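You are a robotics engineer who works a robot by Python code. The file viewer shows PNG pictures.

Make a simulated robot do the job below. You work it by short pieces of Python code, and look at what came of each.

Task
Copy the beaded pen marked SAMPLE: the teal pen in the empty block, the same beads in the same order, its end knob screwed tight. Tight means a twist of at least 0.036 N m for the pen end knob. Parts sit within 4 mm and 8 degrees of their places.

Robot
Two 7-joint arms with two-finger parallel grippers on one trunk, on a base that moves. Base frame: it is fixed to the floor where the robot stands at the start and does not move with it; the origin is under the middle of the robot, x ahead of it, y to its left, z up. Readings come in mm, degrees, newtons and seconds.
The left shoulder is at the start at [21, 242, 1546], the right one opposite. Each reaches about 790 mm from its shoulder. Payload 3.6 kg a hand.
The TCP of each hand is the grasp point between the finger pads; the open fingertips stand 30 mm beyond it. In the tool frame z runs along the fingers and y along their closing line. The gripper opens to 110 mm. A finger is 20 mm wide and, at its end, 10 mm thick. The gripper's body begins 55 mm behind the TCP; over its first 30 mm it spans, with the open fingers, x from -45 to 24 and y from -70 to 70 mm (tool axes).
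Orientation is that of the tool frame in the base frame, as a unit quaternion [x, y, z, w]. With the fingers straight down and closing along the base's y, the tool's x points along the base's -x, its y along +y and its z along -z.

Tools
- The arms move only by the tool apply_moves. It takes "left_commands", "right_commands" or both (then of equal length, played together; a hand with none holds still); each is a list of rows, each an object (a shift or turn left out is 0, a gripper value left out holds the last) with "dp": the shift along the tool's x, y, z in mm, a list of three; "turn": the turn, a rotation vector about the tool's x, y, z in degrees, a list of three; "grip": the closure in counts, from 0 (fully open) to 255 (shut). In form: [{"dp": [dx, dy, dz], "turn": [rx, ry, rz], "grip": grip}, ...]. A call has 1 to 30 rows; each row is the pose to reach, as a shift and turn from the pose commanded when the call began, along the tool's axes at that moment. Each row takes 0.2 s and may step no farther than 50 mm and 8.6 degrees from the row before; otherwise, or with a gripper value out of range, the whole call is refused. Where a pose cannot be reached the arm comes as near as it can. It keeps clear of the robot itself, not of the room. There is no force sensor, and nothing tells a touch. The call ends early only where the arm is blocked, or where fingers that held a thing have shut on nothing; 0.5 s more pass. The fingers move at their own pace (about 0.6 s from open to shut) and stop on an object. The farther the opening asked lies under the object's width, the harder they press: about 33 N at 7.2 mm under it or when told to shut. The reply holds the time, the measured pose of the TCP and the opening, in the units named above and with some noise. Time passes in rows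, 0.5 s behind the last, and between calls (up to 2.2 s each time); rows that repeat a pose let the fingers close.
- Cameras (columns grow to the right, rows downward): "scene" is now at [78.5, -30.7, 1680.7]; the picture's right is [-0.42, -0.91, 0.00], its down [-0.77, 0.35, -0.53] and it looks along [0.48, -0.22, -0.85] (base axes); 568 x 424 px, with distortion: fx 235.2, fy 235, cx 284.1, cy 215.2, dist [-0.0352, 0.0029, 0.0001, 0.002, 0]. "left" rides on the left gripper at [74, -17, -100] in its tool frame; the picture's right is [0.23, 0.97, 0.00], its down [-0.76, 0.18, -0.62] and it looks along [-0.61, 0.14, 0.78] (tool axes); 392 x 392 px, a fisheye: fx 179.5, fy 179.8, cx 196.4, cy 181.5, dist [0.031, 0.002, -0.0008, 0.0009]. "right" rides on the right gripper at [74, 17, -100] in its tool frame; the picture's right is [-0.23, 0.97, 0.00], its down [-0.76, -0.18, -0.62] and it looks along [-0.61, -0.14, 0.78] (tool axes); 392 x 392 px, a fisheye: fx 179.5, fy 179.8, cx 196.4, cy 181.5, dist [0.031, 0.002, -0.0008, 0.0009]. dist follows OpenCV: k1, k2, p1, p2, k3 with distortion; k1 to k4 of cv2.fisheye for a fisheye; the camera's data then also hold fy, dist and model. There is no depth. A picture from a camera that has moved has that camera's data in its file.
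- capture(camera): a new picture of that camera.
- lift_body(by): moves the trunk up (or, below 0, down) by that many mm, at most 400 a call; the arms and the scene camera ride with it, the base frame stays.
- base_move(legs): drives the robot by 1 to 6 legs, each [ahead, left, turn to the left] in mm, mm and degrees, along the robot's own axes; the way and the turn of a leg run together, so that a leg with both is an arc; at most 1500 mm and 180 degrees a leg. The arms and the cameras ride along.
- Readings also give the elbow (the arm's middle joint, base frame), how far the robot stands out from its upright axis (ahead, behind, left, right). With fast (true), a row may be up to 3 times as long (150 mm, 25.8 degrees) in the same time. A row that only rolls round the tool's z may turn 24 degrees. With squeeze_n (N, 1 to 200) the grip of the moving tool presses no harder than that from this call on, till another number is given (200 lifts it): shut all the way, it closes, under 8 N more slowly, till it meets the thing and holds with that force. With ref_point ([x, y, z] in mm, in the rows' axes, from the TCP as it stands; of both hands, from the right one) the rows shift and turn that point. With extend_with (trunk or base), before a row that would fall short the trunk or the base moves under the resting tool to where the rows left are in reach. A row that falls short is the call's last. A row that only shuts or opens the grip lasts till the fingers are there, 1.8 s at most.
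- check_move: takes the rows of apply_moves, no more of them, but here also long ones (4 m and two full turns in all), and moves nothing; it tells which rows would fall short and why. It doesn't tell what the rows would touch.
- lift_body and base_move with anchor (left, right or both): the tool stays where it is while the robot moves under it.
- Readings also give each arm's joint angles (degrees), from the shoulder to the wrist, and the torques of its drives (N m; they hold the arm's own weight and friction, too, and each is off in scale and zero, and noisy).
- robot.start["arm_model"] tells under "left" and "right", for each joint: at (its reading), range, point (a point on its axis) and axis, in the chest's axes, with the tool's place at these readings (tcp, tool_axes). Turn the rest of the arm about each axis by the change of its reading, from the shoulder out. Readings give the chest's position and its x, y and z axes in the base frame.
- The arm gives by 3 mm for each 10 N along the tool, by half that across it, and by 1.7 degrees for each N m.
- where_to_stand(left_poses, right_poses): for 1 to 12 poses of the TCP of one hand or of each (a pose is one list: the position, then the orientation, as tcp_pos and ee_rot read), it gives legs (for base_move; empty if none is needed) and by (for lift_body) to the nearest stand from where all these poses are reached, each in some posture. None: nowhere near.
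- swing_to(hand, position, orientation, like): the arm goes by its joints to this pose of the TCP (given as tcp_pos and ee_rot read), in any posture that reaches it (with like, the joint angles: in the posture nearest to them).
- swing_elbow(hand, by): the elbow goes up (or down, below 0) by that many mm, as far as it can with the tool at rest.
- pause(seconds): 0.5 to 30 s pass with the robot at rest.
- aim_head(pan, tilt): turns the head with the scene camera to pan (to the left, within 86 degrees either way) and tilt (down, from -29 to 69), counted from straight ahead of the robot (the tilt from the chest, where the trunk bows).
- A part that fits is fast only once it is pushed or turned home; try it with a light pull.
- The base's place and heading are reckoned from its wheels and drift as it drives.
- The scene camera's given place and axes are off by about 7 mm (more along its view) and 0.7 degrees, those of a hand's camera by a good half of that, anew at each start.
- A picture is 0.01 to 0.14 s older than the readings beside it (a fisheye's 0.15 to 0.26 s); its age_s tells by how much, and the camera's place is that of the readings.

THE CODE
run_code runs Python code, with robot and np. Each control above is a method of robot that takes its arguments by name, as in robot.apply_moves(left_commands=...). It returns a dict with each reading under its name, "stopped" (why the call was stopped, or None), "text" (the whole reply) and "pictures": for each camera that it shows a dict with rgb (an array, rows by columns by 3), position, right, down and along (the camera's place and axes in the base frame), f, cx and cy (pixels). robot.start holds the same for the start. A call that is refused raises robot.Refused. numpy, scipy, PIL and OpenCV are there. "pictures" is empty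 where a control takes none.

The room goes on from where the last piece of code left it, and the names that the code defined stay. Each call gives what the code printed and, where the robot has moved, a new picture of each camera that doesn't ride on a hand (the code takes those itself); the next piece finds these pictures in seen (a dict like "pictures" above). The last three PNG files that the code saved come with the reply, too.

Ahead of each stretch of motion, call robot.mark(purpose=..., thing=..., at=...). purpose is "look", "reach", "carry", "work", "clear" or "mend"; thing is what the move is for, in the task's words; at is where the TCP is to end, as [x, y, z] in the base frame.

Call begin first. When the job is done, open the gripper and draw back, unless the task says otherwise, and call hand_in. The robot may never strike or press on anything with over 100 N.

Request:
begin()

```text
The code runs in /workdir/runs/start0.
t: 0.0
left_tcp_pos: [431.4, 445.8, 1157.5]
left_ee_rot: [0.0, 1.0, 0.0, 0.0]
left_grip_width: 110.0
left_joint angles: [31.7, 3.2, 36.4, 79.3, 112.8, 135.5, 91.1]
left_joint torques: [12.73, 4.81, -2.6, 7.11, 0.12, 0.17, -0.08]
left_elbow: [202.7, 278.0, 1295.2]
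right_tcp_pos: [354.2, -291.3, 1150.7]
right_ee_rot: [0.0, 1.0, 0.0, -0.001]
right_grip_width: 110.2
right_joint angles: [7.9, -5.4, 13.5, 109.7, 59.3, -156.2, 51.0]
right_joint torques: [7.31, 0.31, -0.98, 6.5, -0.04, 0.04, -0.08]
right_elbow: [90.4, -220.0, 1242.4]
trunk travel left (down, up): [-659.0, 104.0]
robot x, y, heading: [2.7, 2.2, -0.0]
stands out: [483.0, 270.0, 516.0, 361.0]
chest position: [1.4, -0.2, 1545.0]
chest axes: [[1.0, 0.0, -0.0029], [0.0, 1.0, -0.0001], [0.0029, 0.0001, 1.0]]
head pan, tilt: [-24.8, 57.7]
at 0 s; pictures: scene
```

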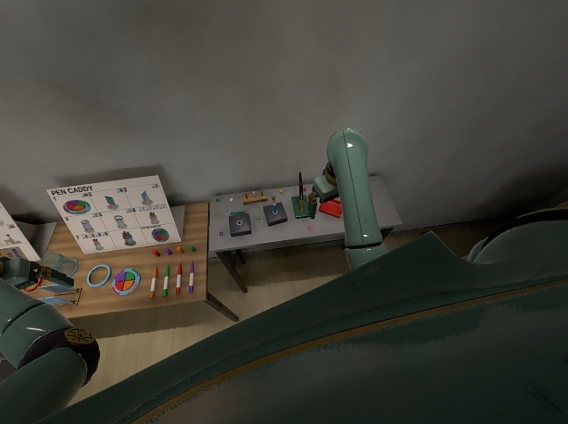

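```python
from PIL import Image
import cv2
print(robot.start.keys())
print(robot.start['arm_model'])
def save(img,name,s=1,crop=None):
    a=img
    if crop: 
        x0,y0,x1,y1=crop; a=a[y0:y1,x0:x1]
    a=cv2.resize(np.ascontiguousarray(a),None,fx=s,fy=s,interpolation=cv2.INTER_CUBIC)
    Image.fromarray(a).save(name)
r=robot.capture(camera='scene'); S0=r['pictures']['scene']
print({k:v for k,v in S0.items() if k!='rgb'})
save(S0['rgb'],'a.png',6,(200,150,410,270))
r=robot.capture(camera='right'); R0=r['pictures']['right']
print({k:v for k,v in R0.items() if k!='rgb'})
save(R0['rgb'],'b.png',3)
r=robot.capture(camera='left'); L0=r['pictures']['left']
save(L0['rgb'],'c.png',2)
print(r['text'])
```

```text
dict_keys(['stopped', 'text', 't', 'left_tcp_pos', 'left_ee_rot', 'left_grip_width', 'left_joint angles', 'left_joint torques', 'left_elbow', 'right_tcp_pos', 'right_ee_rot', 'right_grip_width', 'right_joint angles', 'right_joint torques', 'right_elbow', 'trunk travel left (down, up)', 'robot x, y, heading', 'stands out', 'chest position', 'chest axes', 'head pan, tilt', 'pictures', 'arm_model'])
{'left': {'at': [31.69, 3.19, 36.45, 79.29, 112.78, 135.47, 91.06], 'range': [[-66.0, 170.0], [-23.0, 147.0], [-147.0, 147.0], [2.0, 144.0], [-164.0, 164.0], [-164.0, 164.0], [-172.0, 172.0]], 'point': [[19.5, 173.6, 0.3], [19.5, 241.6, 0.3], [68.6, 246.8, -79.2], [202.7, 276.3, -251.6], [283.5, 329.4, -252.1], [430.9, 445.5, -196.2], [431.0, 445.5, -251.2]], 'axis': [[0.0, -1.0, -0.0001], [0.8507, 0.0, 0.5256], [-0.5248, -0.0558, 0.8494], [0.5289, -0.8032, 0.2741], [-0.7529, -0.5931, -0.2853], [-0.8666, 0.0169, 0.4987], [-0.0017, 0.0006, 1.0]], 'slides': [False, False, False, False, False, False, False], 'tcp': [431.3, 445.4, -386.2], 'tool_axes': [[-1.0, 0.0007, -0.0017],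 [0.0007, 1.0, -0.0006], [0.0017, -0.0006, -1.0]]}, 'right': {'at': [7.91, -5.4, 13.51, 109.69, 59.32, -156.18, 50.96], 'range': [[-66.0, 170.0], [-23.0, 147.0], [-147.0, 147.0], [2.0, 144.0], [-164.0, 164.0], [-164.0, 164.0], [-172.0, 172.0]], 'point': [[19.5, -173.8, 0.2], [19.5, -241.8, 0.2], [32.3, -233.0, -92.1], [90.5, -219.2, -304.1], [183.3, -242.0, -289.7], [352.4, -291.1, -204.0], [352.5, -291.1, -259.0]], 'axis': [[0.0, -1.0, -0.0001], [-0.9904, 0.0, -0.1379], [0.1373, 0.0942, -0.986], [-0.2188, -0.968, -0.1229], [0.8633, -0.2508, 0.438], [0.6738, -0.5455, -0.4985], [0.0025, 0.0, -1.0]], 'slides': [False, False, False, False, False, False, False], 'tcp': [352.9, -291.1, -394.0], 'tool_axes': [[-1.0, 0.0001, -0.0025], [0.0001, 1.0, 0.0], [0.0025, 0.0, -1.0]]}}
{'position': array([  78.5,  -30.7, 1680.7]), 'right': array([-4.192e-01, -9.079e-01,  2.000e-04]), 'down': array([-0.7677,  0.3544, -0.5339]), 'along': array([ 0.4846, -0.2239, -0.8456]), 'f': 235.2, 'cx': 284.1, 'cy': 215.2, 'fy': 235.0, 'dist': array([-0.0352,  0.0029,  0.0001,  0.002 ,  0.    ]), 'model': 'radial', 'age_s': 0.036}
{'position': array([ 278.6, -272.8, 1251.3]), 'right': array([ 2.273e-01,  9.738e-01, -6.000e-04]), 'down': array([ 0.7618, -0.1774,  0.623 ]), 'along': array([ 0.6066, -0.1421, -0.7822]), 'f': 179.5, 'cx': 196.4, 'cy': 181.5, 'fy': 179.8, 'dist': array([ 0.031 ,  0.002 , -0.0008,  0.0009]), 'model': 'fisheye', 'age_s': 0.222}
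taken
at 0 s; pictures: a.png, b.png, c.png
```

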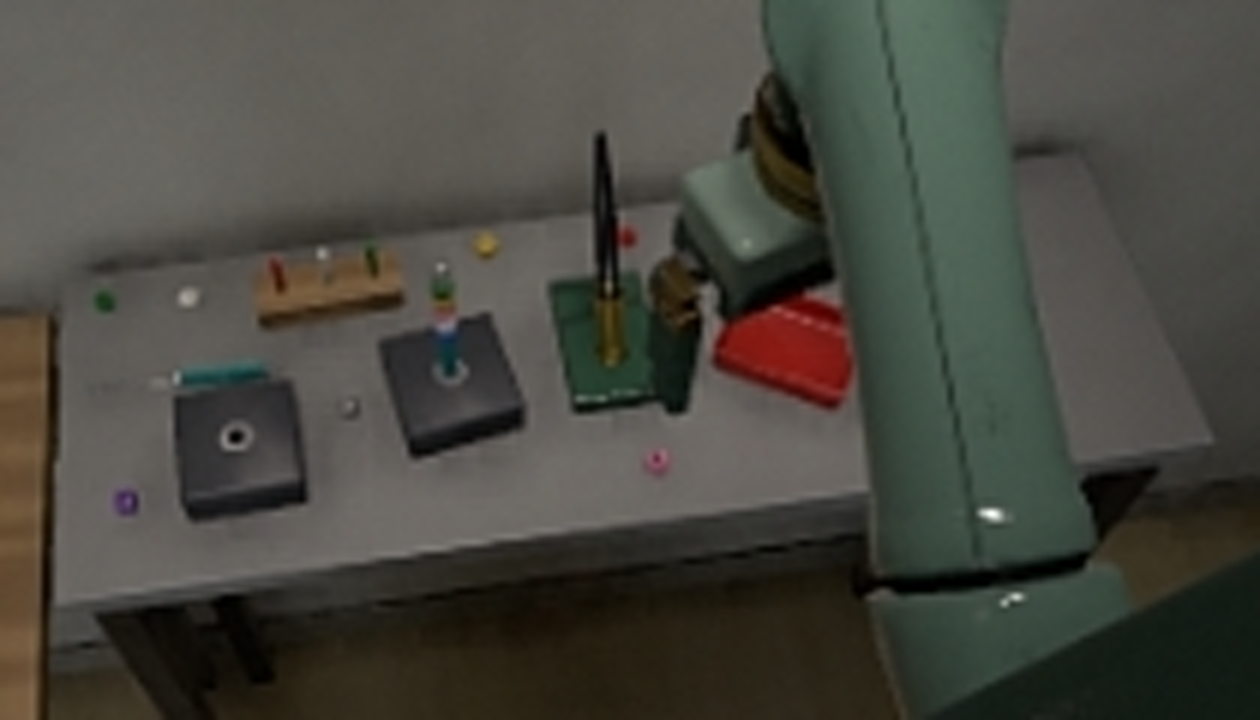

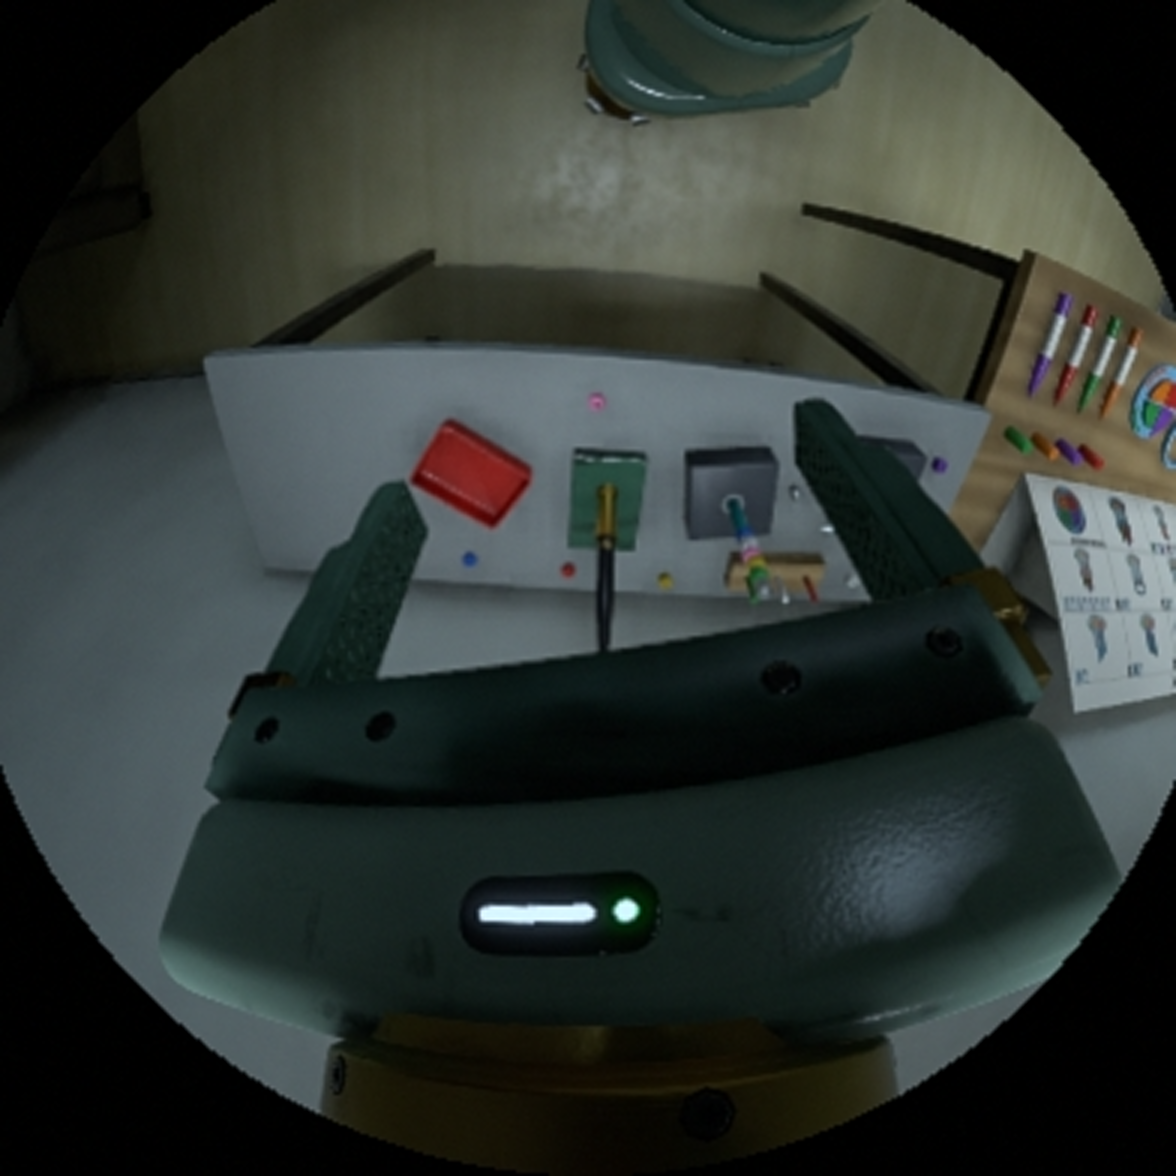

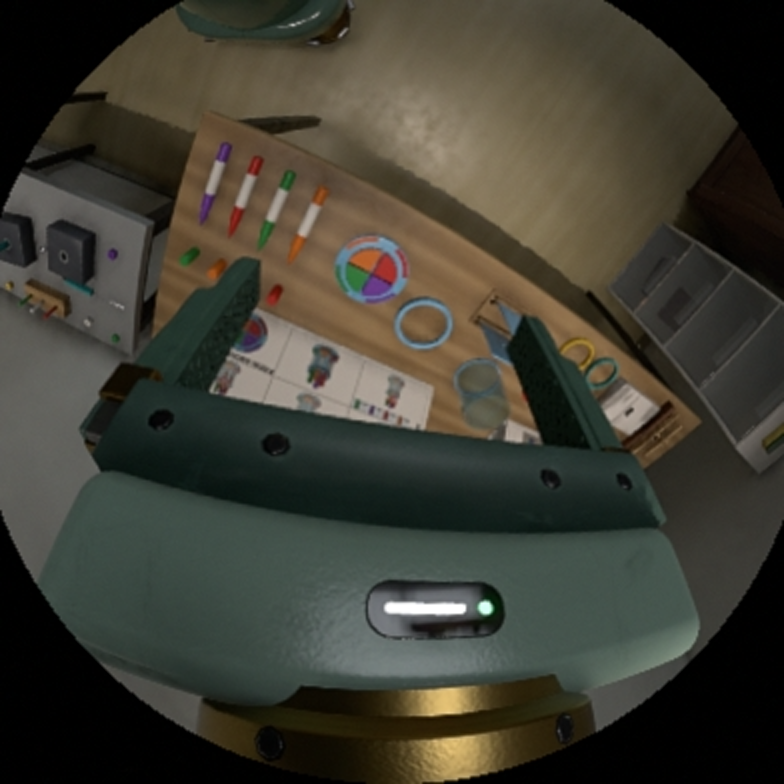

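```python
from scipy.spatial.transform import Rotation as Rot
def K_(c): return np.array([[c['f'],0,c['cx']],[0,c['fy'],c['cy']],[0,0,1.]])
def Rm(c): return np.stack([c['right'],c['down'],c['along']],1)
def ray(c,u,v):
    p=np.array([[[u,v]]],float)
    if c['model']=='fisheye': n=cv2.fisheye.undistortPoints(p,K_(c),np.array(c['dist'],float))
    else: n=cv2.undistortPoints(p,K_(c),np.array(c['dist'],float))
    d=Rm(c)@np.array([n[0,0,0],n[0,0,1],1.]); return np.array(c['position'],float),d/np.linalg.norm(d)
def proj(c,P):
    P=np.atleast_2d(np.array(P,float)); q=(P-c['position'])@Rm(c)
    if c['model']=='fisheye':
        r=np.hypot(q[:,0],q[:,1]); th=np.arctan2(r,q[:,2]); k=c['dist']
        td=th*(1+k[0]*th**2+k[1]*th**4+k[2]*th**6+k[3]*th**8); s=td/np.maximum(r,1e-9)
        o=np.stack([c['f']*q[:,0]*s+c['cx'],c['fy']*q[:,1]*s+c['cy']],1)
    else:
        o=cv2.projectPoints(q.reshape(-1,1,3),np.zeros(3),np.zeros(3),K_(c),np.array(c['dist'],float))[0].reshape(-1,2)
    return o[0] if len(o)==1 else o
def tri(obs):
    A=np.zeros((3,3));b=np.zeros(3);rs=[]
    for c,u,v in obs:
        o,d=ray(c,u,v);M=np.eye(3)-np.outer(d,d);A+=M;b+=M@o;rs.append((o,d))
    P=np.linalg.solve(A,b)
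    return P,[round(float(np.linalg.norm(np.cross(P-o,d))),1) for o,d in rs]
def onz(c,u,v,z):
    o,d=ray(c,u,v);return o+d*(z-o[2])/d[2]
def uz(x,y,s,x0=0,y0=0): return ((x+.5)/s-.5+x0,(y+.5)/s-.5+y0)
np.set_printoptions(precision=1,suppress=True)
pts={'pink':((656,461),(597,401),None),'purple':((126,501),(939,465),(113,254)),'yellow':((485,244),(665,580),None),'red':((627,237),(568,570),None),'knob':((349,406),(795,492),None),'green':((105,300),None,(116,339)),'white':((188,297),(852,581),(89,322)),'hole':((236,436),None,(66,256)),'samplehole':((450,372),(733,504),None)}
for k,(a,b,c) in pts.items():
    obs=[(S0,*uz(*a,6,200,150))]
    if b: obs.append((R0,*uz(*b,3)))
    if c: obs.append((L0,*uz(*c,2)))
    print(k,*tri(obs))
save(R0['rgb'],'b.png',7,(130,110,335,220))
save(L0['rgb'],'c.png',10,(0,70,100,190))
```

```text
pink [ 432.8 -301.8  901.1] [6.4, 6.4]
purple [598.2  26.4 811.2] [12.1, 5.9, 8.8]
yellow [ 679.5 -288.2  834.5] [12.2, 12.2]
red [ 637.7 -385.2  839.3] [12.5, 12.5]
knob [ 585.9 -145.6  843.5] [8.2, 8.2]
green [785.6 -17.8 795.6] [7.4, 7.4]
white [744.5 -67.3 812.3] [13.3, 6.7, 9.1]
hole [605.9 -68.  825. ] [9.4, 9.4]
samplehole [ 562.2 -212.7  876.8] [8.0, 8.0]
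at 0 s; pictures: b.png, c.png
```

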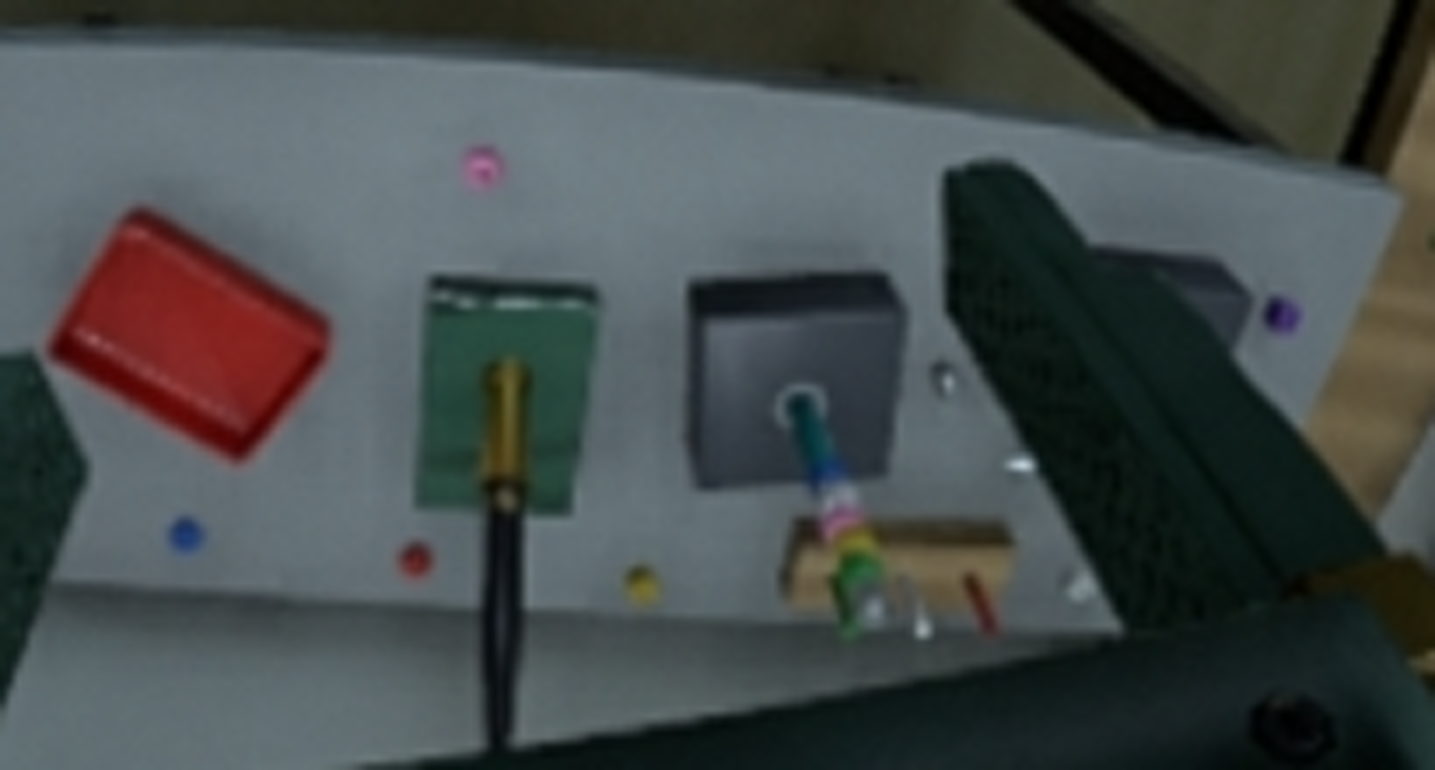

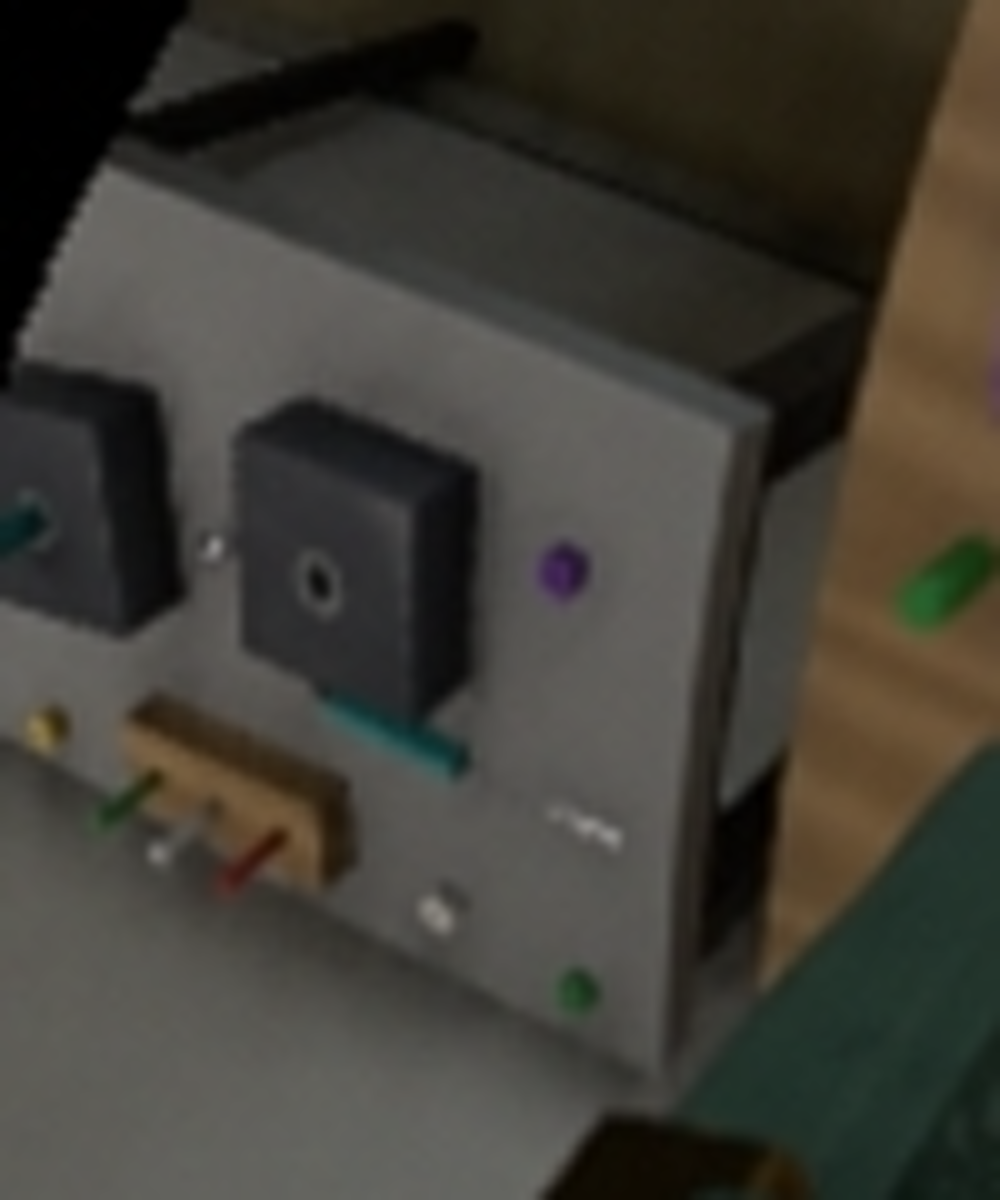

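```python
for z in (800,820):
    print('z',z)
    for k,a in {'FL':(55,607),'FR':(1212,440),'BR':(1078,152),'BL':(66,276),'pentip':(268,370),'penshoulder':(180,378),'rodend':(88,388),**{k:v[0] for k,v in pts.items()}}.items():
        print(k,onz(S0,*uz(*a,6,200,150),z), onz(R0,*uz(*pts[k][1],3),z) if k in pts and pts[k][1] else '', onz(L0,*uz(*pts[k][2],2),z) if k in pts and pts[k][2] else '')
    print('blue',onz(R0,*uz(470,559,3),z))
print('wall',[onz(R0,*uz(*a,3),0) for a in [(60,384),(130,378),(200,374)]])
print('wall',[onz(S0,*a,0) for a in [(410,229),(450,224),(490,218)]])
save(S0['rgb'],'a.png',3)
```

```text
z 800
FL [556.4  86.  800. ]  
FR [ 332.2 -712.6  800. ]  
BR [ 600.5 -794.9  800. ]  
BL [827.1   4.2 800. ]  
pentip [ 677.1 -110.4  800. ]  
penshoulder [698.  -48.2 800. ]  
rodend [718.4  16.9 800. ]  
pink [ 486.7 -336.8  800. ] [ 468.5 -311.1  800. ] 
purple [614.7  18.4 800. ] [605.8  40.8 800. ] [595.7  25.6 800. ]
yellow [ 717.9 -306.8  800. ] [ 696.6 -283.3  800. ] 
red [ 677. -412.  800.] [ 656.9 -386.8  800. ] 
knob [ 622.2 -153.9  800. ] [ 607.8 -131.7  800. ] 
green [791.6 -17.2 800. ]  [771.7  -9.7 800. ]
white [767.1 -76.7 800. ] [755.4 -55.  800. ] [743.7 -70.9 800. ]
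hole [632.7 -69.9 800. ]  [609.1 -90.1 800. ]
samplehole [ 618.4 -233.3  800. ] [ 608.8 -198.9  800. ] 
blue [ 616.9 -489.2  800. ]
z 820
FL [545.6  83.3 820. ]  
FR [ 326.4 -697.1  820. ]  
BR [ 588.6 -777.5  820. ]  
BL [810.1   3.4 820. ]  
pentip [ 663.6 -108.6  820. ]  
penshoulder [683.9 -47.8 820. ]  
rodend [703.8  15.8 820. ]  
pink [ 477.4 -329.9  820. ] [ 460.1 -309.4  820. ] 
purple [602.5  17.3 820. ] [591.3  26.9 820. ] [585.3  43.2 820. ]
yellow [ 703.4 -300.5  820. ] [ 678.1 -282.9  820. ] 
red [ 663.5 -403.4  820. ] [ 640.1 -381.7  820. ] 
knob [ 609.8 -151.1  820. ] [ 593.2 -137.9  820. ] 
green [775.4 -17.5 820. ]  [753.6   9.4 820. ]
white [751.5 -75.7 820. ] [734.3 -64.7 820. ] [726.8 -49.2 820. ]
hole [620.1 -69.1 820. ]  [598.1 -67.5 820. ]
samplehole [ 606.2 -228.7  820. ] [ 594.2 -202.1  820. ] 
blue [ 601.9 -479.6  820. ]
wall [array([  193.9, -2043.4,     0. ]), array([  309.4, -1701.3,     0. ]), array([  402.4, -1427. ,     0. ])]
wall [array([  487.1, -1357.3,     0. ]), array([  381.2, -1698.9,     0. ]), array([  276.7, -2065.6,    -0. ])]
at 0 s; pictures: a.png
```

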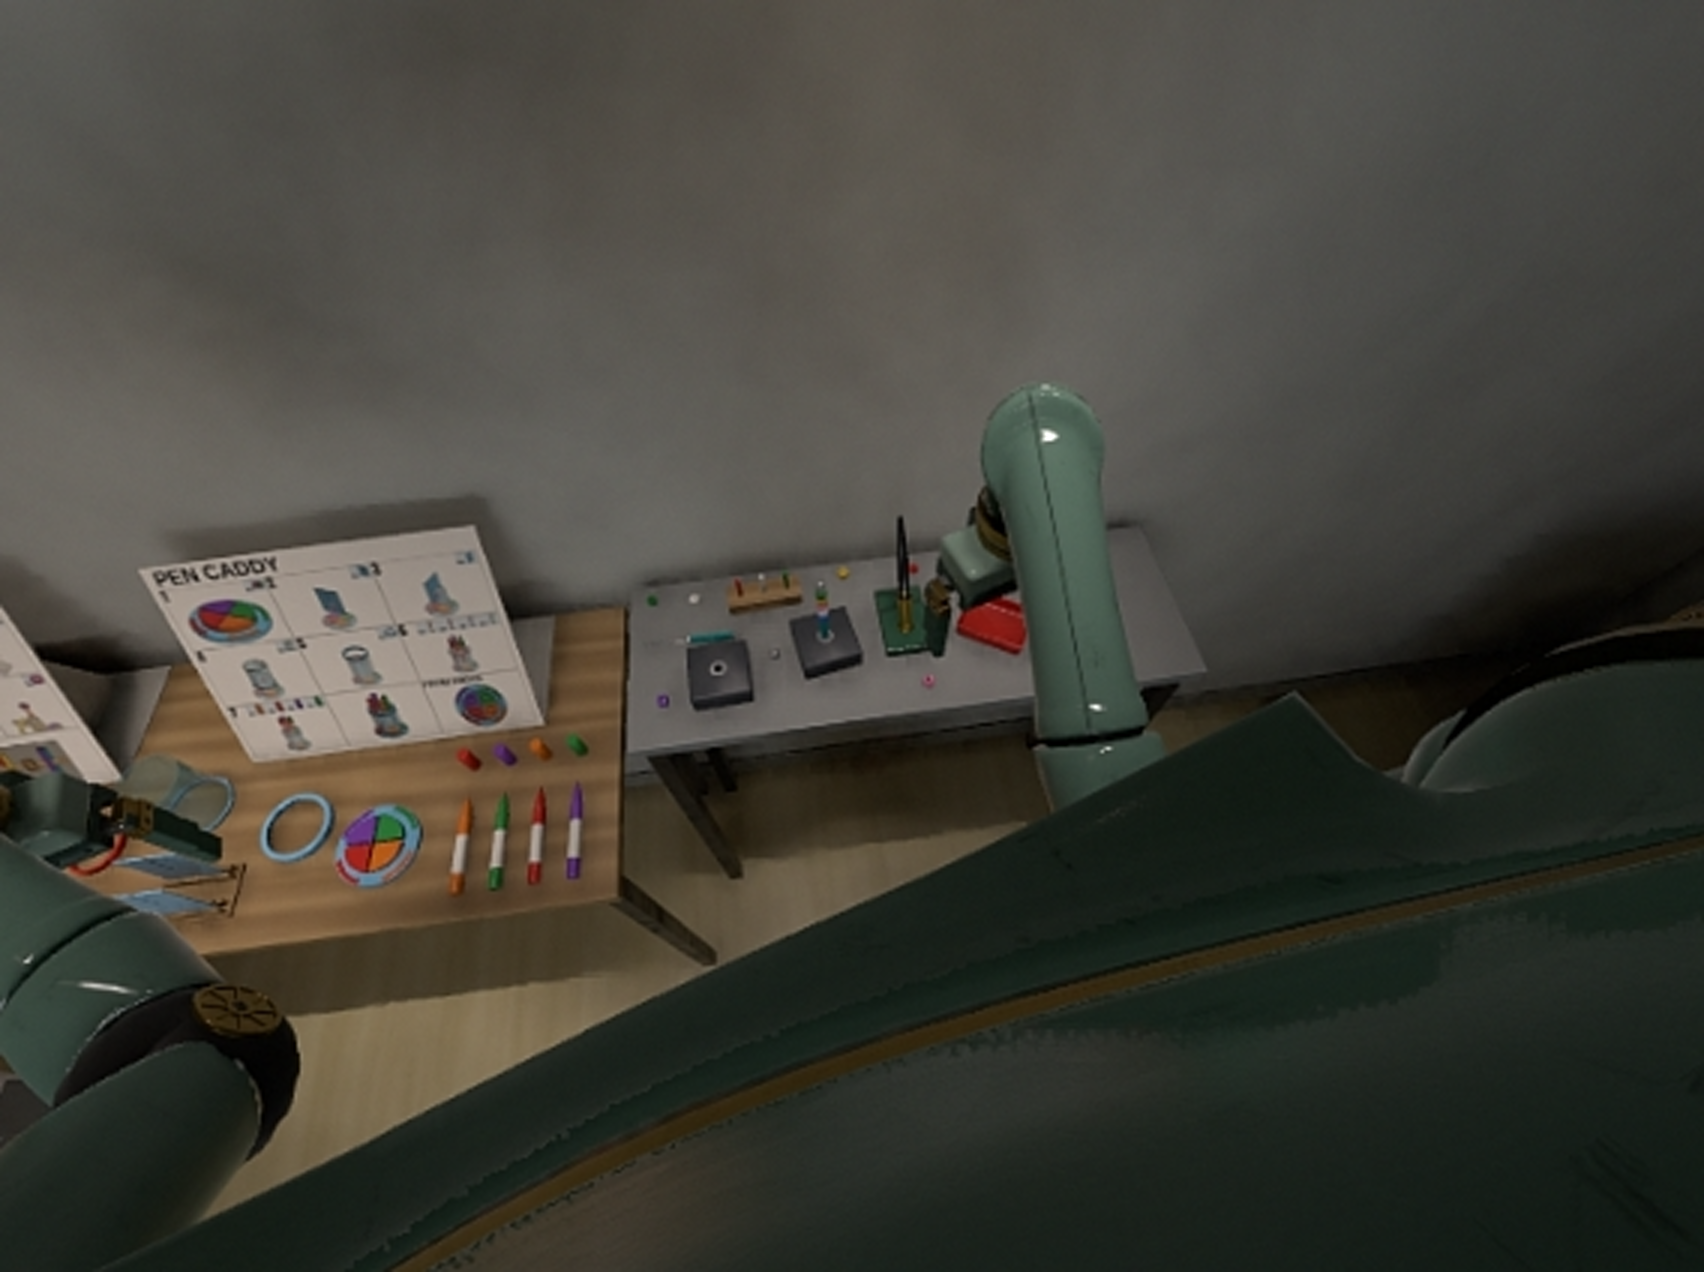

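```python
print('wood corner',tri([(S0,*uz(620,898,3)),(L0,*uz(207,112,2)),(R0,*uz(1028,252,3))]))
print('wood leg foot',onz(S0,*uz(712,963,3),0),onz(R0,*uz(805,208,3),0),onz(L0,*uz(320,121,2),0))
print('grey leg foot',onz(S0,*uz(737,877,3),0),onz(R0,*uz(762,277,3),0),onz(R0,*uz(432,253,3),0))
print('sign top right',tri([(S0,*uz(473,527,3)),(R0,*uz(1074,710,3))]))
print('sign bottom right',tri([(S0,*uz(543,724,3)),(R0,*uz(1026,475,3))]))
print('base pts',[onz(R0,*uz(*a,3),60) for a in [(590,100),(640,122),(720,118),(830,100),(850,60)]],[onz(L0,*uz(*a,2),60) for a in [(180,20),(205,41),(280,40),(325,43),(350,20)]])
Rd=Rot.from_quat([0,1,0,0])
def Rz(a): return Rot.from_euler('z',a,degrees=True)
def down(yaw,tilt=0): # tilt>0: fingers point away from the camera side
    return Rz(yaw)*Rd*Rot.from_euler('y',-tilt,degrees=True)
print(down(0,30).as_matrix())
def pose(p,R): return [float(x) for x in p]+[float(x) for x in R.as_quat()]
Lp=[pose([765,-8,840],down(-16)),pose([742,-64,840],down(-16)),pose([603,-140,840],down(-30)),pose([600,-72,1000],down(-16)),pose([600,-72,920],down(-16))]
Rp=[pose([690,-290,840],down(-16)),pose([468,-315,840],down(-16)),pose([612,-487,840],down(-16)),pose([600,-72,1000],down(20)),pose([600,-72,920],down(20))]
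for a in (dict(left_poses=Lp),dict(right_poses=Rp),dict(left_poses=Lp,right_poses=Rp)):
    r=robot.where_to_stand(**a); print(r['text'])
print(robot.capture(camera='right').keys())
```

```text
wood corner (array([386. , 164.7, 751.6]), [10.8, 9.1, 5.5])
wood leg foot [421.3 155.7   0. ] [419.9 186.6   0. ] [408.8 197.3   0. ]
grey leg foot [575.5  40.5   0. ] [570.   64.8   0. ] [ 346.6 -656.5    0. ]
sign top right (array([ 800.2,  152.7, 1032.5]), [4.3, 4.3])
sign bottom right (array([649.5, 183.6, 794.4]), [2.4, 2.4])
base pts [array([ 119.3, -236.8,   60. ]), array([ 185. , -150.7,   60. ]), array([201.5,  10.2,  60. ]), array([181., 253.,  60.]), array([ 93.5, 313. ,  60. ])] [array([  95. , -319.6,   60. ]), array([ 171.5, -214.7,   60. ]), array([162.3,  36.9,  60. ]), array([157.8, 176.3,  60. ]), array([ 73.4, 234. ,  60. ])]
[[-0.9  0.   0.5]
 [ 0.   1.   0. ]
 [-0.5  0.  -0.9]]
legs: [[225.0, -150.0, 0.0]]
by: -400.0
legs: [[150.0, 0.0, 0.0]]
by: -400.0
legs: [[300.0, -150.0, 0.0]]
by: -300.0
dict_keys(['stopped', 'text', 'taken', 'pictures'])
at 0 s; pictures: scene
```

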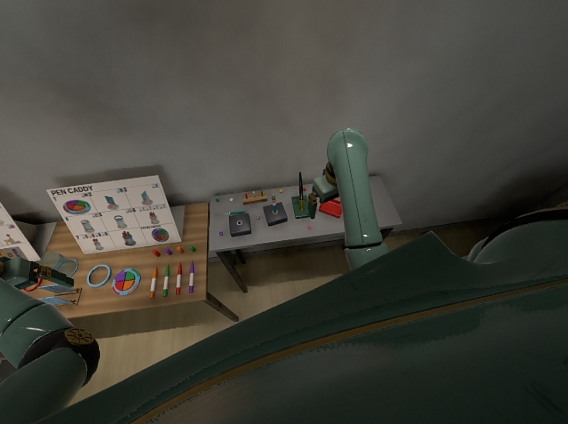

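```python
from scipy.optimize import least_squares
AM=robot.start['arm_model']
def fk(h,q):
    m=AM[h];R=np.eye(3);t=np.zeros(3);P=[]
    for i in range(7):
        a=np.array(m['axis'][i]);a=a/np.linalg.norm(a);p=np.array(m['point'][i])
        P.append(R@p+t)
        Ri=Rot.from_rotvec(a*np.radians(q[i]-m['at'][i])).as_matrix()
        t=t+R@(p-Ri@p);R=R@Ri
    return R@np.array(m['tcp'])+t,R@np.array(m['tool_axes']).T,P
def ik(h,p,R,cp,cR,q0=None,n=6,marg=3):
    pc=cR.T@(np.array(p)-cp);Rc=cR.T@R.as_matrix();rg=np.array(AM[h]['range']);lo=rg[:,0]+marg;hi=rg[:,1]-marg
    rng=np.random.default_rng(0);best=None
    for k in range(n):
        s=np.clip(np.array(q0 if q0 is not None else AM[h]['at'],float),lo+.1,hi-.1) if k==0 else rng.uniform(lo,hi)
        def f(q):
            a,b,_=fk(h,q);return np.r_[a-pc,200*Rot.from_matrix(b@Rc.T).as_rotvec(),0.003*(q-s)]
        o=least_squares(f,s,bounds=(lo,hi),max_nfev=60);e=np.linalg.norm(o.fun[:6])
        if best is None or e<best[0]-.1: best=(e,o.x)
        if e<.5:break
    return best
def uv(u,v,z): return Rz(-16.3).apply([u,v,z])
tests=[('left','green',uv(737,207,835),down(-16)),('left','white',uv(730,147,835),down(-16)),('left','knob',uv(618,35,835),down(-16)),('left','top',uv(596,99,1010),down(-30)),
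('right','yellow',uv(744,-84,835),down(-16)),('right','pink',uv(538,-171,835),down(-16)),('right','blue',uv(724,-296,835),down(-16)),('right','top',uv(596,99,1010),down(10)),('right','low',uv(596,99,915),down(10))]
for (u,v,hd,z) in [(250,-70,0,1200),(270,-70,-8,1200),(260,-70,-16,1200)]:
    cp=uv(u,v,z);print(cp,hd)
    for h,n,p,R in tests:
        e,q=ik(h,p,R,cp,Rz(hd).as_matrix(),n=2);print('  ',h,n,round(e,1),q)
```

```text
[ 220.3 -137.4 1200. ] 0
   left green 0.0 [ 46.2 -14.5   4.1  51.8 125.1 121.6 128.1]
   left white 0.0 [ 42.6 -18.3  -2.8  55.8 124.8 124.6 133. ]
   left knob 0.0 [ 21.3 -15.4 -29.8  88.3 114.4 152.  132.7]
   left top 41.8 [ 52.1  15.9 -51.5 112.6 161.  161.  149.1]
   right yellow 0.0 [  28.9  -13.6    0.1   81.8   44.2 -144.1   75. ]
   right pink 3.3 [  0.8  24.8 -30.3 132.8 133.3 161.  169. ]
   right blue 0.0 [  20.7   -5.7   25.5  101.5   56.1 -161.    57.8]
   right top 0.0 [  68.7   -3.2  -65.6   87.8  126.4 -148.5  131.9]
   right low 0.0 [  44.1   -9.9  -52.1   84.8  103.7 -161.   124.3]
[ 239.5 -143.  1200. ] -8
   left green 0.0 [ 35.5 -13.3  12.2  74.  110.4 135.9 112.9]
   left white 0.0 [ 32.1 -11.3  -2.6  76.5 116.8 140.8 122.9]
   left knob 0.0 [ 21.3   0.7 -37.1 101.2 123.4 161.  142.5]
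   left top 54.2 [ 45.3  26.7 -48.  126.9 161.  161.  157.5]
   right yellow 0.0 [  30.3  -15.3  -10.3   76.9   46.7 -141.2   76.8]
   right pink 3.6 [ -13.2  -20.   -12.1  130.1   46.4 -161.    74.9]
   right blue 0.0 [  21.3   -7.5   15.9   98.4   55.3 -158.6   58.5]
   right top 0.0 [  67.6  -12.8  -66.5   83.   124.4 -149.9  129.2]
   right low 0.0 [  41.4  -19.2  -53.5   80.    97.2 -161.   118.5]
[ 229.9 -140.2 1200. ] -16
   left green 0.0 [ 31.3  -6.   13.7  81.7 110.2 143.9 109.7]
   left white 0.0 [ 29.1 -11.1   8.3  84.  107.4 145.1 114.7]
   left knob 0.0 [ 20.3   8.7 -35.  106.6 129.3 161.  149.8]
   left top 104.6 [  4.7 -20.  -12.4 136.9  76.7 161.   83.4]
   right yellow 0.0 [  39.   -16.   -21.4   61.7   48.8 -130.    73.9]
   right pink 4.6 [  -7.7  -20.   -16.6  122.6   47.1 -161.    74.2]
   right blue 0.0 [  27.3   -6.5    4.9   86.6   52.6 -149.4   56.4]
   right top 0.0 [  72.9  -20.   -71.6   72.8  118.2 -136.9  112.2]
   right low 0.0 [  60.6  -19.3  -75.4   69.5   99.3 -126.   100.1]
at 0 s; pictures: none, as the robot has not moved
```

```python
import time
def rodr(a,t):
    Kx=np.array([[0,-a[2],a[1]],[a[2],0,-a[0]],[-a[1],a[0],0]]);return np.eye(3)+np.sin(t)*Kx+(1-np.cos(t))*Kx@Kx
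AMn={h:dict(ax=np.array(AM[h]['axis'])/np.linalg.norm(AM[h]['axis'],axis=1)[:,None],pt=np.array(AM[h]['point']),at=np.array(AM[h]['at']),rg=np.array(AM[h]['range']),tcp=np.array(AM[h]['tcp']),T=np.array(AM[h]['tool_axes']).T) for h in AM}
def fkj(h,q):
    m=AMn[h];R=np.eye(3);t=np.zeros(3);P=np.zeros((7,3));A=np.zeros((7,3));d=np.radians(q-m['at'])
    for i in range(7):
        p=m['pt'][i];P[i]=R@p+t;A[i]=R@m['ax'][i];Ri=rodr(m['ax'][i],d[i]);t=t+R@(p-Ri@p);R=R@Ri
    x=R@m['tcp']+t
    return x,R@m['T'],np.r_[np.cross(A,x-P).T,200*A.T]*np.pi/180,P
def ik2(h,p,R,cp,cR,q0=None,marg=5,it=60):
    m=AMn[h];pc=cR.T@(np.array(p)-cp);Rc=cR.T@R.as_matrix();lo=m['rg'][:,0]+marg;hi=m['rg'][:,1]-marg
    q=np.clip(np.array(q0 if q0 is not None else m['at'],float),lo,hi)
    for k in range(it):
        x,T,J,P=fkj(h,q);e=np.r_[pc-x,200*cv2.Rodrigues(Rc@T.T)[0].ravel()];n=np.linalg.norm(e)
        if n<.3:break
        if n>60:e=e*60/n
        w=np.ones(7)
        for _ in range(3):
            Jw=J*w;dq=Jw.T@np.linalg.solve(Jw@Jw.T+.02*np.eye(6),e)
            bad=((q<=lo+1e-6)&(dq<0))|((q>=hi-1e-6)&(dq>0))
            if not bad.any():break
            w[bad]=0
        mx=np.abs(dq).max()
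        if mx>15:dq*=15/mx
        q=np.clip(q+dq,lo,hi)
    return n,q
tests=[('left','green',uv(737,207,825),down(-16)),('left','white',uv(730,147,825),down(-16)),('left','knob',uv(618,35,825),down(-70)),('left','top',uv(596,99,1000),down(-50)),('left','low',uv(596,99,905),down(-50)),
('right','yellow',uv(744,-84,825),down(-16)),('right','pink',uv(538,-171,825),down(-16)),('right','blue',uv(724,-296,825),down(-16)),('right','top',uv(596,99,1000),down(10)),('right','low',uv(596,99,905),down(10))]
t0=time.time();res=[]
for u in (160,190,220,250):
  for v in (-110,-70,-30):
    for hd in (5,-5,-16):
      for z in (1200,1250,1300):
        cp=uv(u,v,z);es=[ik2(h,p,R,cp,Rz(hd).as_matrix(),it=40)[0] for h,n,p,R in tests]
        res.append((sum(es),u,v,hd,z,np.array(es)))
res.sort(key=lambda a:a[0])
for a in res[:25]:print(round(a[0]),a[1:5],a[5].round(0))
print(time.time()-t0)
```

```text
41 (250, -110, -5, 1300) [ 0.  0.  0. 41.  0.  0.  0.  0.  0.  0.]
42 (250, -70, -5, 1300) [ 0.  0.  0. 41.  0.  0.  0.  0.  0.  0.]
46 (250, -30, -16, 1300) [ 0.  0.  0. 45.  0.  0.  0.  0.  0.  0.]
47 (220, -30, -16, 1300) [ 0.  0.  0. 41.  0.  5.  0.  0.  0.  0.]
55 (220, -70, -5, 1300) [12.  7.  0. 35.  0.  0.  0.  0.  0.  0.]
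60 (220, -110, -5, 1300) [16.  7.  0. 35.  0.  0.  0.  0.  0.  2.]
63 (250, -30, -5, 1300) [ 0.  0.  0. 41.  0.  0.  0.  0. 22.  0.]
67 (190, -30, -16, 1300) [ 0.  0.  0. 35.  0. 31.  0.  0.  0.  0.]
69 (220, -30, -5, 1300) [13.  9.  0. 34.  0.  0.  0.  0. 12.  0.]
70 (250, -70, -16, 1300) [ 0.  0.  0. 45.  0.  0.  0.  0.  1. 24.]
72 (220, -110, -5, 1250) [ 0.  0.  0. 63.  7.  0.  0.  0.  0.  0.]
73 (220, -70, -5, 1250) [ 0.  0.  0. 64.  8.  0.  0.  0.  0.  0.]
79 (250, -110, 5, 1300) [27. 15.  0. 35.  0.  0.  0.  0.  2.  0.]
80 (250, -110, 5, 1250) [ 8.  0.  0. 63.  7.  0.  0.  0.  0.  0.]
84 (190, -30, -16, 1250) [ 0.  0.  0. 64.  8. 11.  0.  0.  0.  0.]
84 (250, -110, -5, 1250) [ 0.  0.  0. 69. 14.  0.  0.  0.  0.  0.]
85 (250, -70, -5, 1250) [ 0.  0.  0. 70. 14.  0.  0.  0.  0.  0.]
85 (220, -30, -16, 1250) [ 0.  0.  0. 70. 15.  0.  0.  0.  0.  0.]
86 (190, -30, -5, 1250) [19. 13.  0. 54.  0.  0.  0.  0.  0.  0.]
87 (190, -70, -5, 1250) [18. 13.  0. 55.  0.  0.  0.  0.  0.  0.]
90 (190, -110, -5, 1250) [21. 13.  0. 55.  0.  0.  0.  0.  0.  1.]
93 (250, -30, -16, 1250) [ 0.  0.  0. 74. 19.  0.  0.  0.  0.  0.]
96 (160, -30, -16, 1250) [ 3.  0.  0. 55.  0. 36.  0.  0.  0.  1.]
97 (190, -30, -5, 1300) [33. 39.  0. 25.  0.  0.  0.  0.  0.  0.]
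98 (190, -70, -5, 1300) [36. 32.  0. 26.  0.  3.  0.  0.  0.  0.]
4.059245824813843
at 0 s; pictures: none, as the robot has not moved
```

```python
for (u,v,hd,z) in [(220,-80,-8,1250),(230,-70,-8,1290)]:
    cp=uv(u,v,z);cR=Rz(hd).as_matrix();print(cp)
    for h,n,p,R in tests[:5]:
        for q0 in ([32,3,36,79,113,135,91],[30,20,-30,90,90,-140,70]):
            e,q=ik2(h,p,R,cp,cR,q0,it=150);print(n,round(e,1),q, fkj(h,q)[3][3]@cR.T+cp)
    for tl in (15,25):
        e,q=ik2('left',uv(596,99,1000),down(-30,tl),cp,cR,it=150);print('tilt',tl,round(e,1),q)
```

```text
[ 188.7 -138.5 1250. ]
green 0.1 [ 49.3 -12.7  28.4  40.1 119.2 101.5 133. ] [ 481.4    8.5 1069.4]
green 0.0 [  49.7    6.7  -30.6   39.9   58.8 -102.    37.3] [ 496.3   84.2 1068.1]
white 0.1 [ 45.  -17.9  21.2  45.5 119.6 104.9 137.2] [ 458.9  -19.3 1057.3]
white 0.2 [  47.2    2.9  -33.3   45.6   58.9 -105.4   46.2] [ 485.    63.6 1055.8]
knob 0.0 [ 17.5 -18.  -13.1  81.7 120.5 129.3  86.8] [342.2 -19.8 977.8]
knob 0.0 [  30.7    5.4  -45.8   81.7   68.7 -124.1   26. ] [418.1  81.7 991.8]
top 65.8 [ 16.3 -18.  -10.  113.5  90.9 159.   70.3] [337.2 -17.6 975.1]
top 0.0 [  50.3   24.3  -51.3  107.8  126.4 -157.1   89.5] [ 492.1  171.4 1076.7]
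low 10.2 [ 15.8 -18.   -6.1 101.8  92.5 159.   70.6] [335.3 -15.5 973.6]
low 0.1 [  31.6   16.3  -40.7  101.4   96.4 -149.7   66.4] [ 428.4  142.  1002.5]
tilt 15 26.6 [ 14.4 -18.   -9.2 121.3  95.7 159.   90.5]
tilt 25 0.2 [ 13.5 -18.   -8.  125.8  99.2 159.   90.1]
[ 201.1 -131.7 1290. ]
green 0.0 [ 48.4 -12.3  30.4  33.3 121.8  91.8 139.2] [ 491.5   18.8 1104.7]
green 0.0 [ 48.7   4.7 -32.5  33.3  55.  -92.5  32.9] [ 504.    79.6 1102.9]
white 0.2 [ 43.7 -17.5  21.9  39.3 123.3  95.5 143.6] [ 467.8   -9.5 1091.7]
white 0.1 [ 46.    1.  -35.2  39.2  54.6 -96.   41.9] [ 491.2   60.1 1090.4]
knob 0.0 [ 15.2 -18.  -13.6  76.6 126.9 118.1  95.1] [ 343.4  -11.7 1013.4]
knob 0.1 [  28.7    4.5  -48.5   76.6   61.7 -114.2   20.8] [ 420.1   84.4 1025.3]
top 45.0 [ 13.4 -18.  -10.7 111.4  91.7 159.   72. ] [ 335.2   -9.2 1009.9]
top 0.0 [  42.    21.4  -48.9  107.8  116.6 -156.3   85.3] [ 479.1  167.4 1081.4]
low 0.0 [ 12.5 -18.   -6.8  98.9 101.8 148.8  81.1] [ 331.6   -6.8 1007.9]
low 0.2 [  26.    13.9  -39.9   99.    82.9 -140.9   56.4] [ 415.5  139.4 1024. ]
tilt 15 5.6 [ 11.3 -18.   -9.9 119.3  95.9 159.   91.5]
tilt 25 0.0 [  6.1 -17.9  -9.5 124.9 114.9 139.8 106.3]
at 0 s; pictures: none, as the robot has not moved
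```

```python
def cap(cam,n=1):
    ps=[robot.capture(camera=cam)['pictures'][cam] for _ in range(n)]
    c=dict(ps[-1]);c['rgbf']=np.mean([p['rgb'].astype(np.float32) for p in ps],0);c['rgb']=np.clip(c['rgbf']+.5,0,255).astype(np.uint8)
    for k in ('position','right','down','along'): c[k]=np.mean([p[k] for p in ps],0)
    c['psd']=np.std([p['position'] for p in ps],0);c['asd']=np.std([p['along'] for p in ps],0);c['cam']=cam
    return c
def gam(c,g=.7): return (255*(np.clip(c['rgbf'],0,255)/255)**g).astype(np.uint8)
t0=time.time();R0=cap('right',6);L0=cap('left',6);S0=cap('scene',6);print(time.time()-t0)
print(R0['psd']*100,R0['asd']*1e4,R0['position'],robot.capture(camera='right')['taken'] is None)
save(gam(R0,.6),'a.png',6,(150,0,330,100))
save(gam(R0),'b.png',16,(220,140,290,210))
save(gam(S0),'c.png',14,(205,180,305,245))
print(onz(R0,*uz(740,57,3),300),onz(R0,*uz(740,57,3),200),onz(R0,*uz(720,118,3),150))
```

```text
6.011119842529297
[0. 0. 0.] [0. 0. 0.] [ 278.6 -272.8 1251.3] False
[117.6   5.4 300. ] [100.6  34.6 200. ] [207.4 -11.2 150. ]
at 0 s; pictures: a.png, b.png, c.png
```

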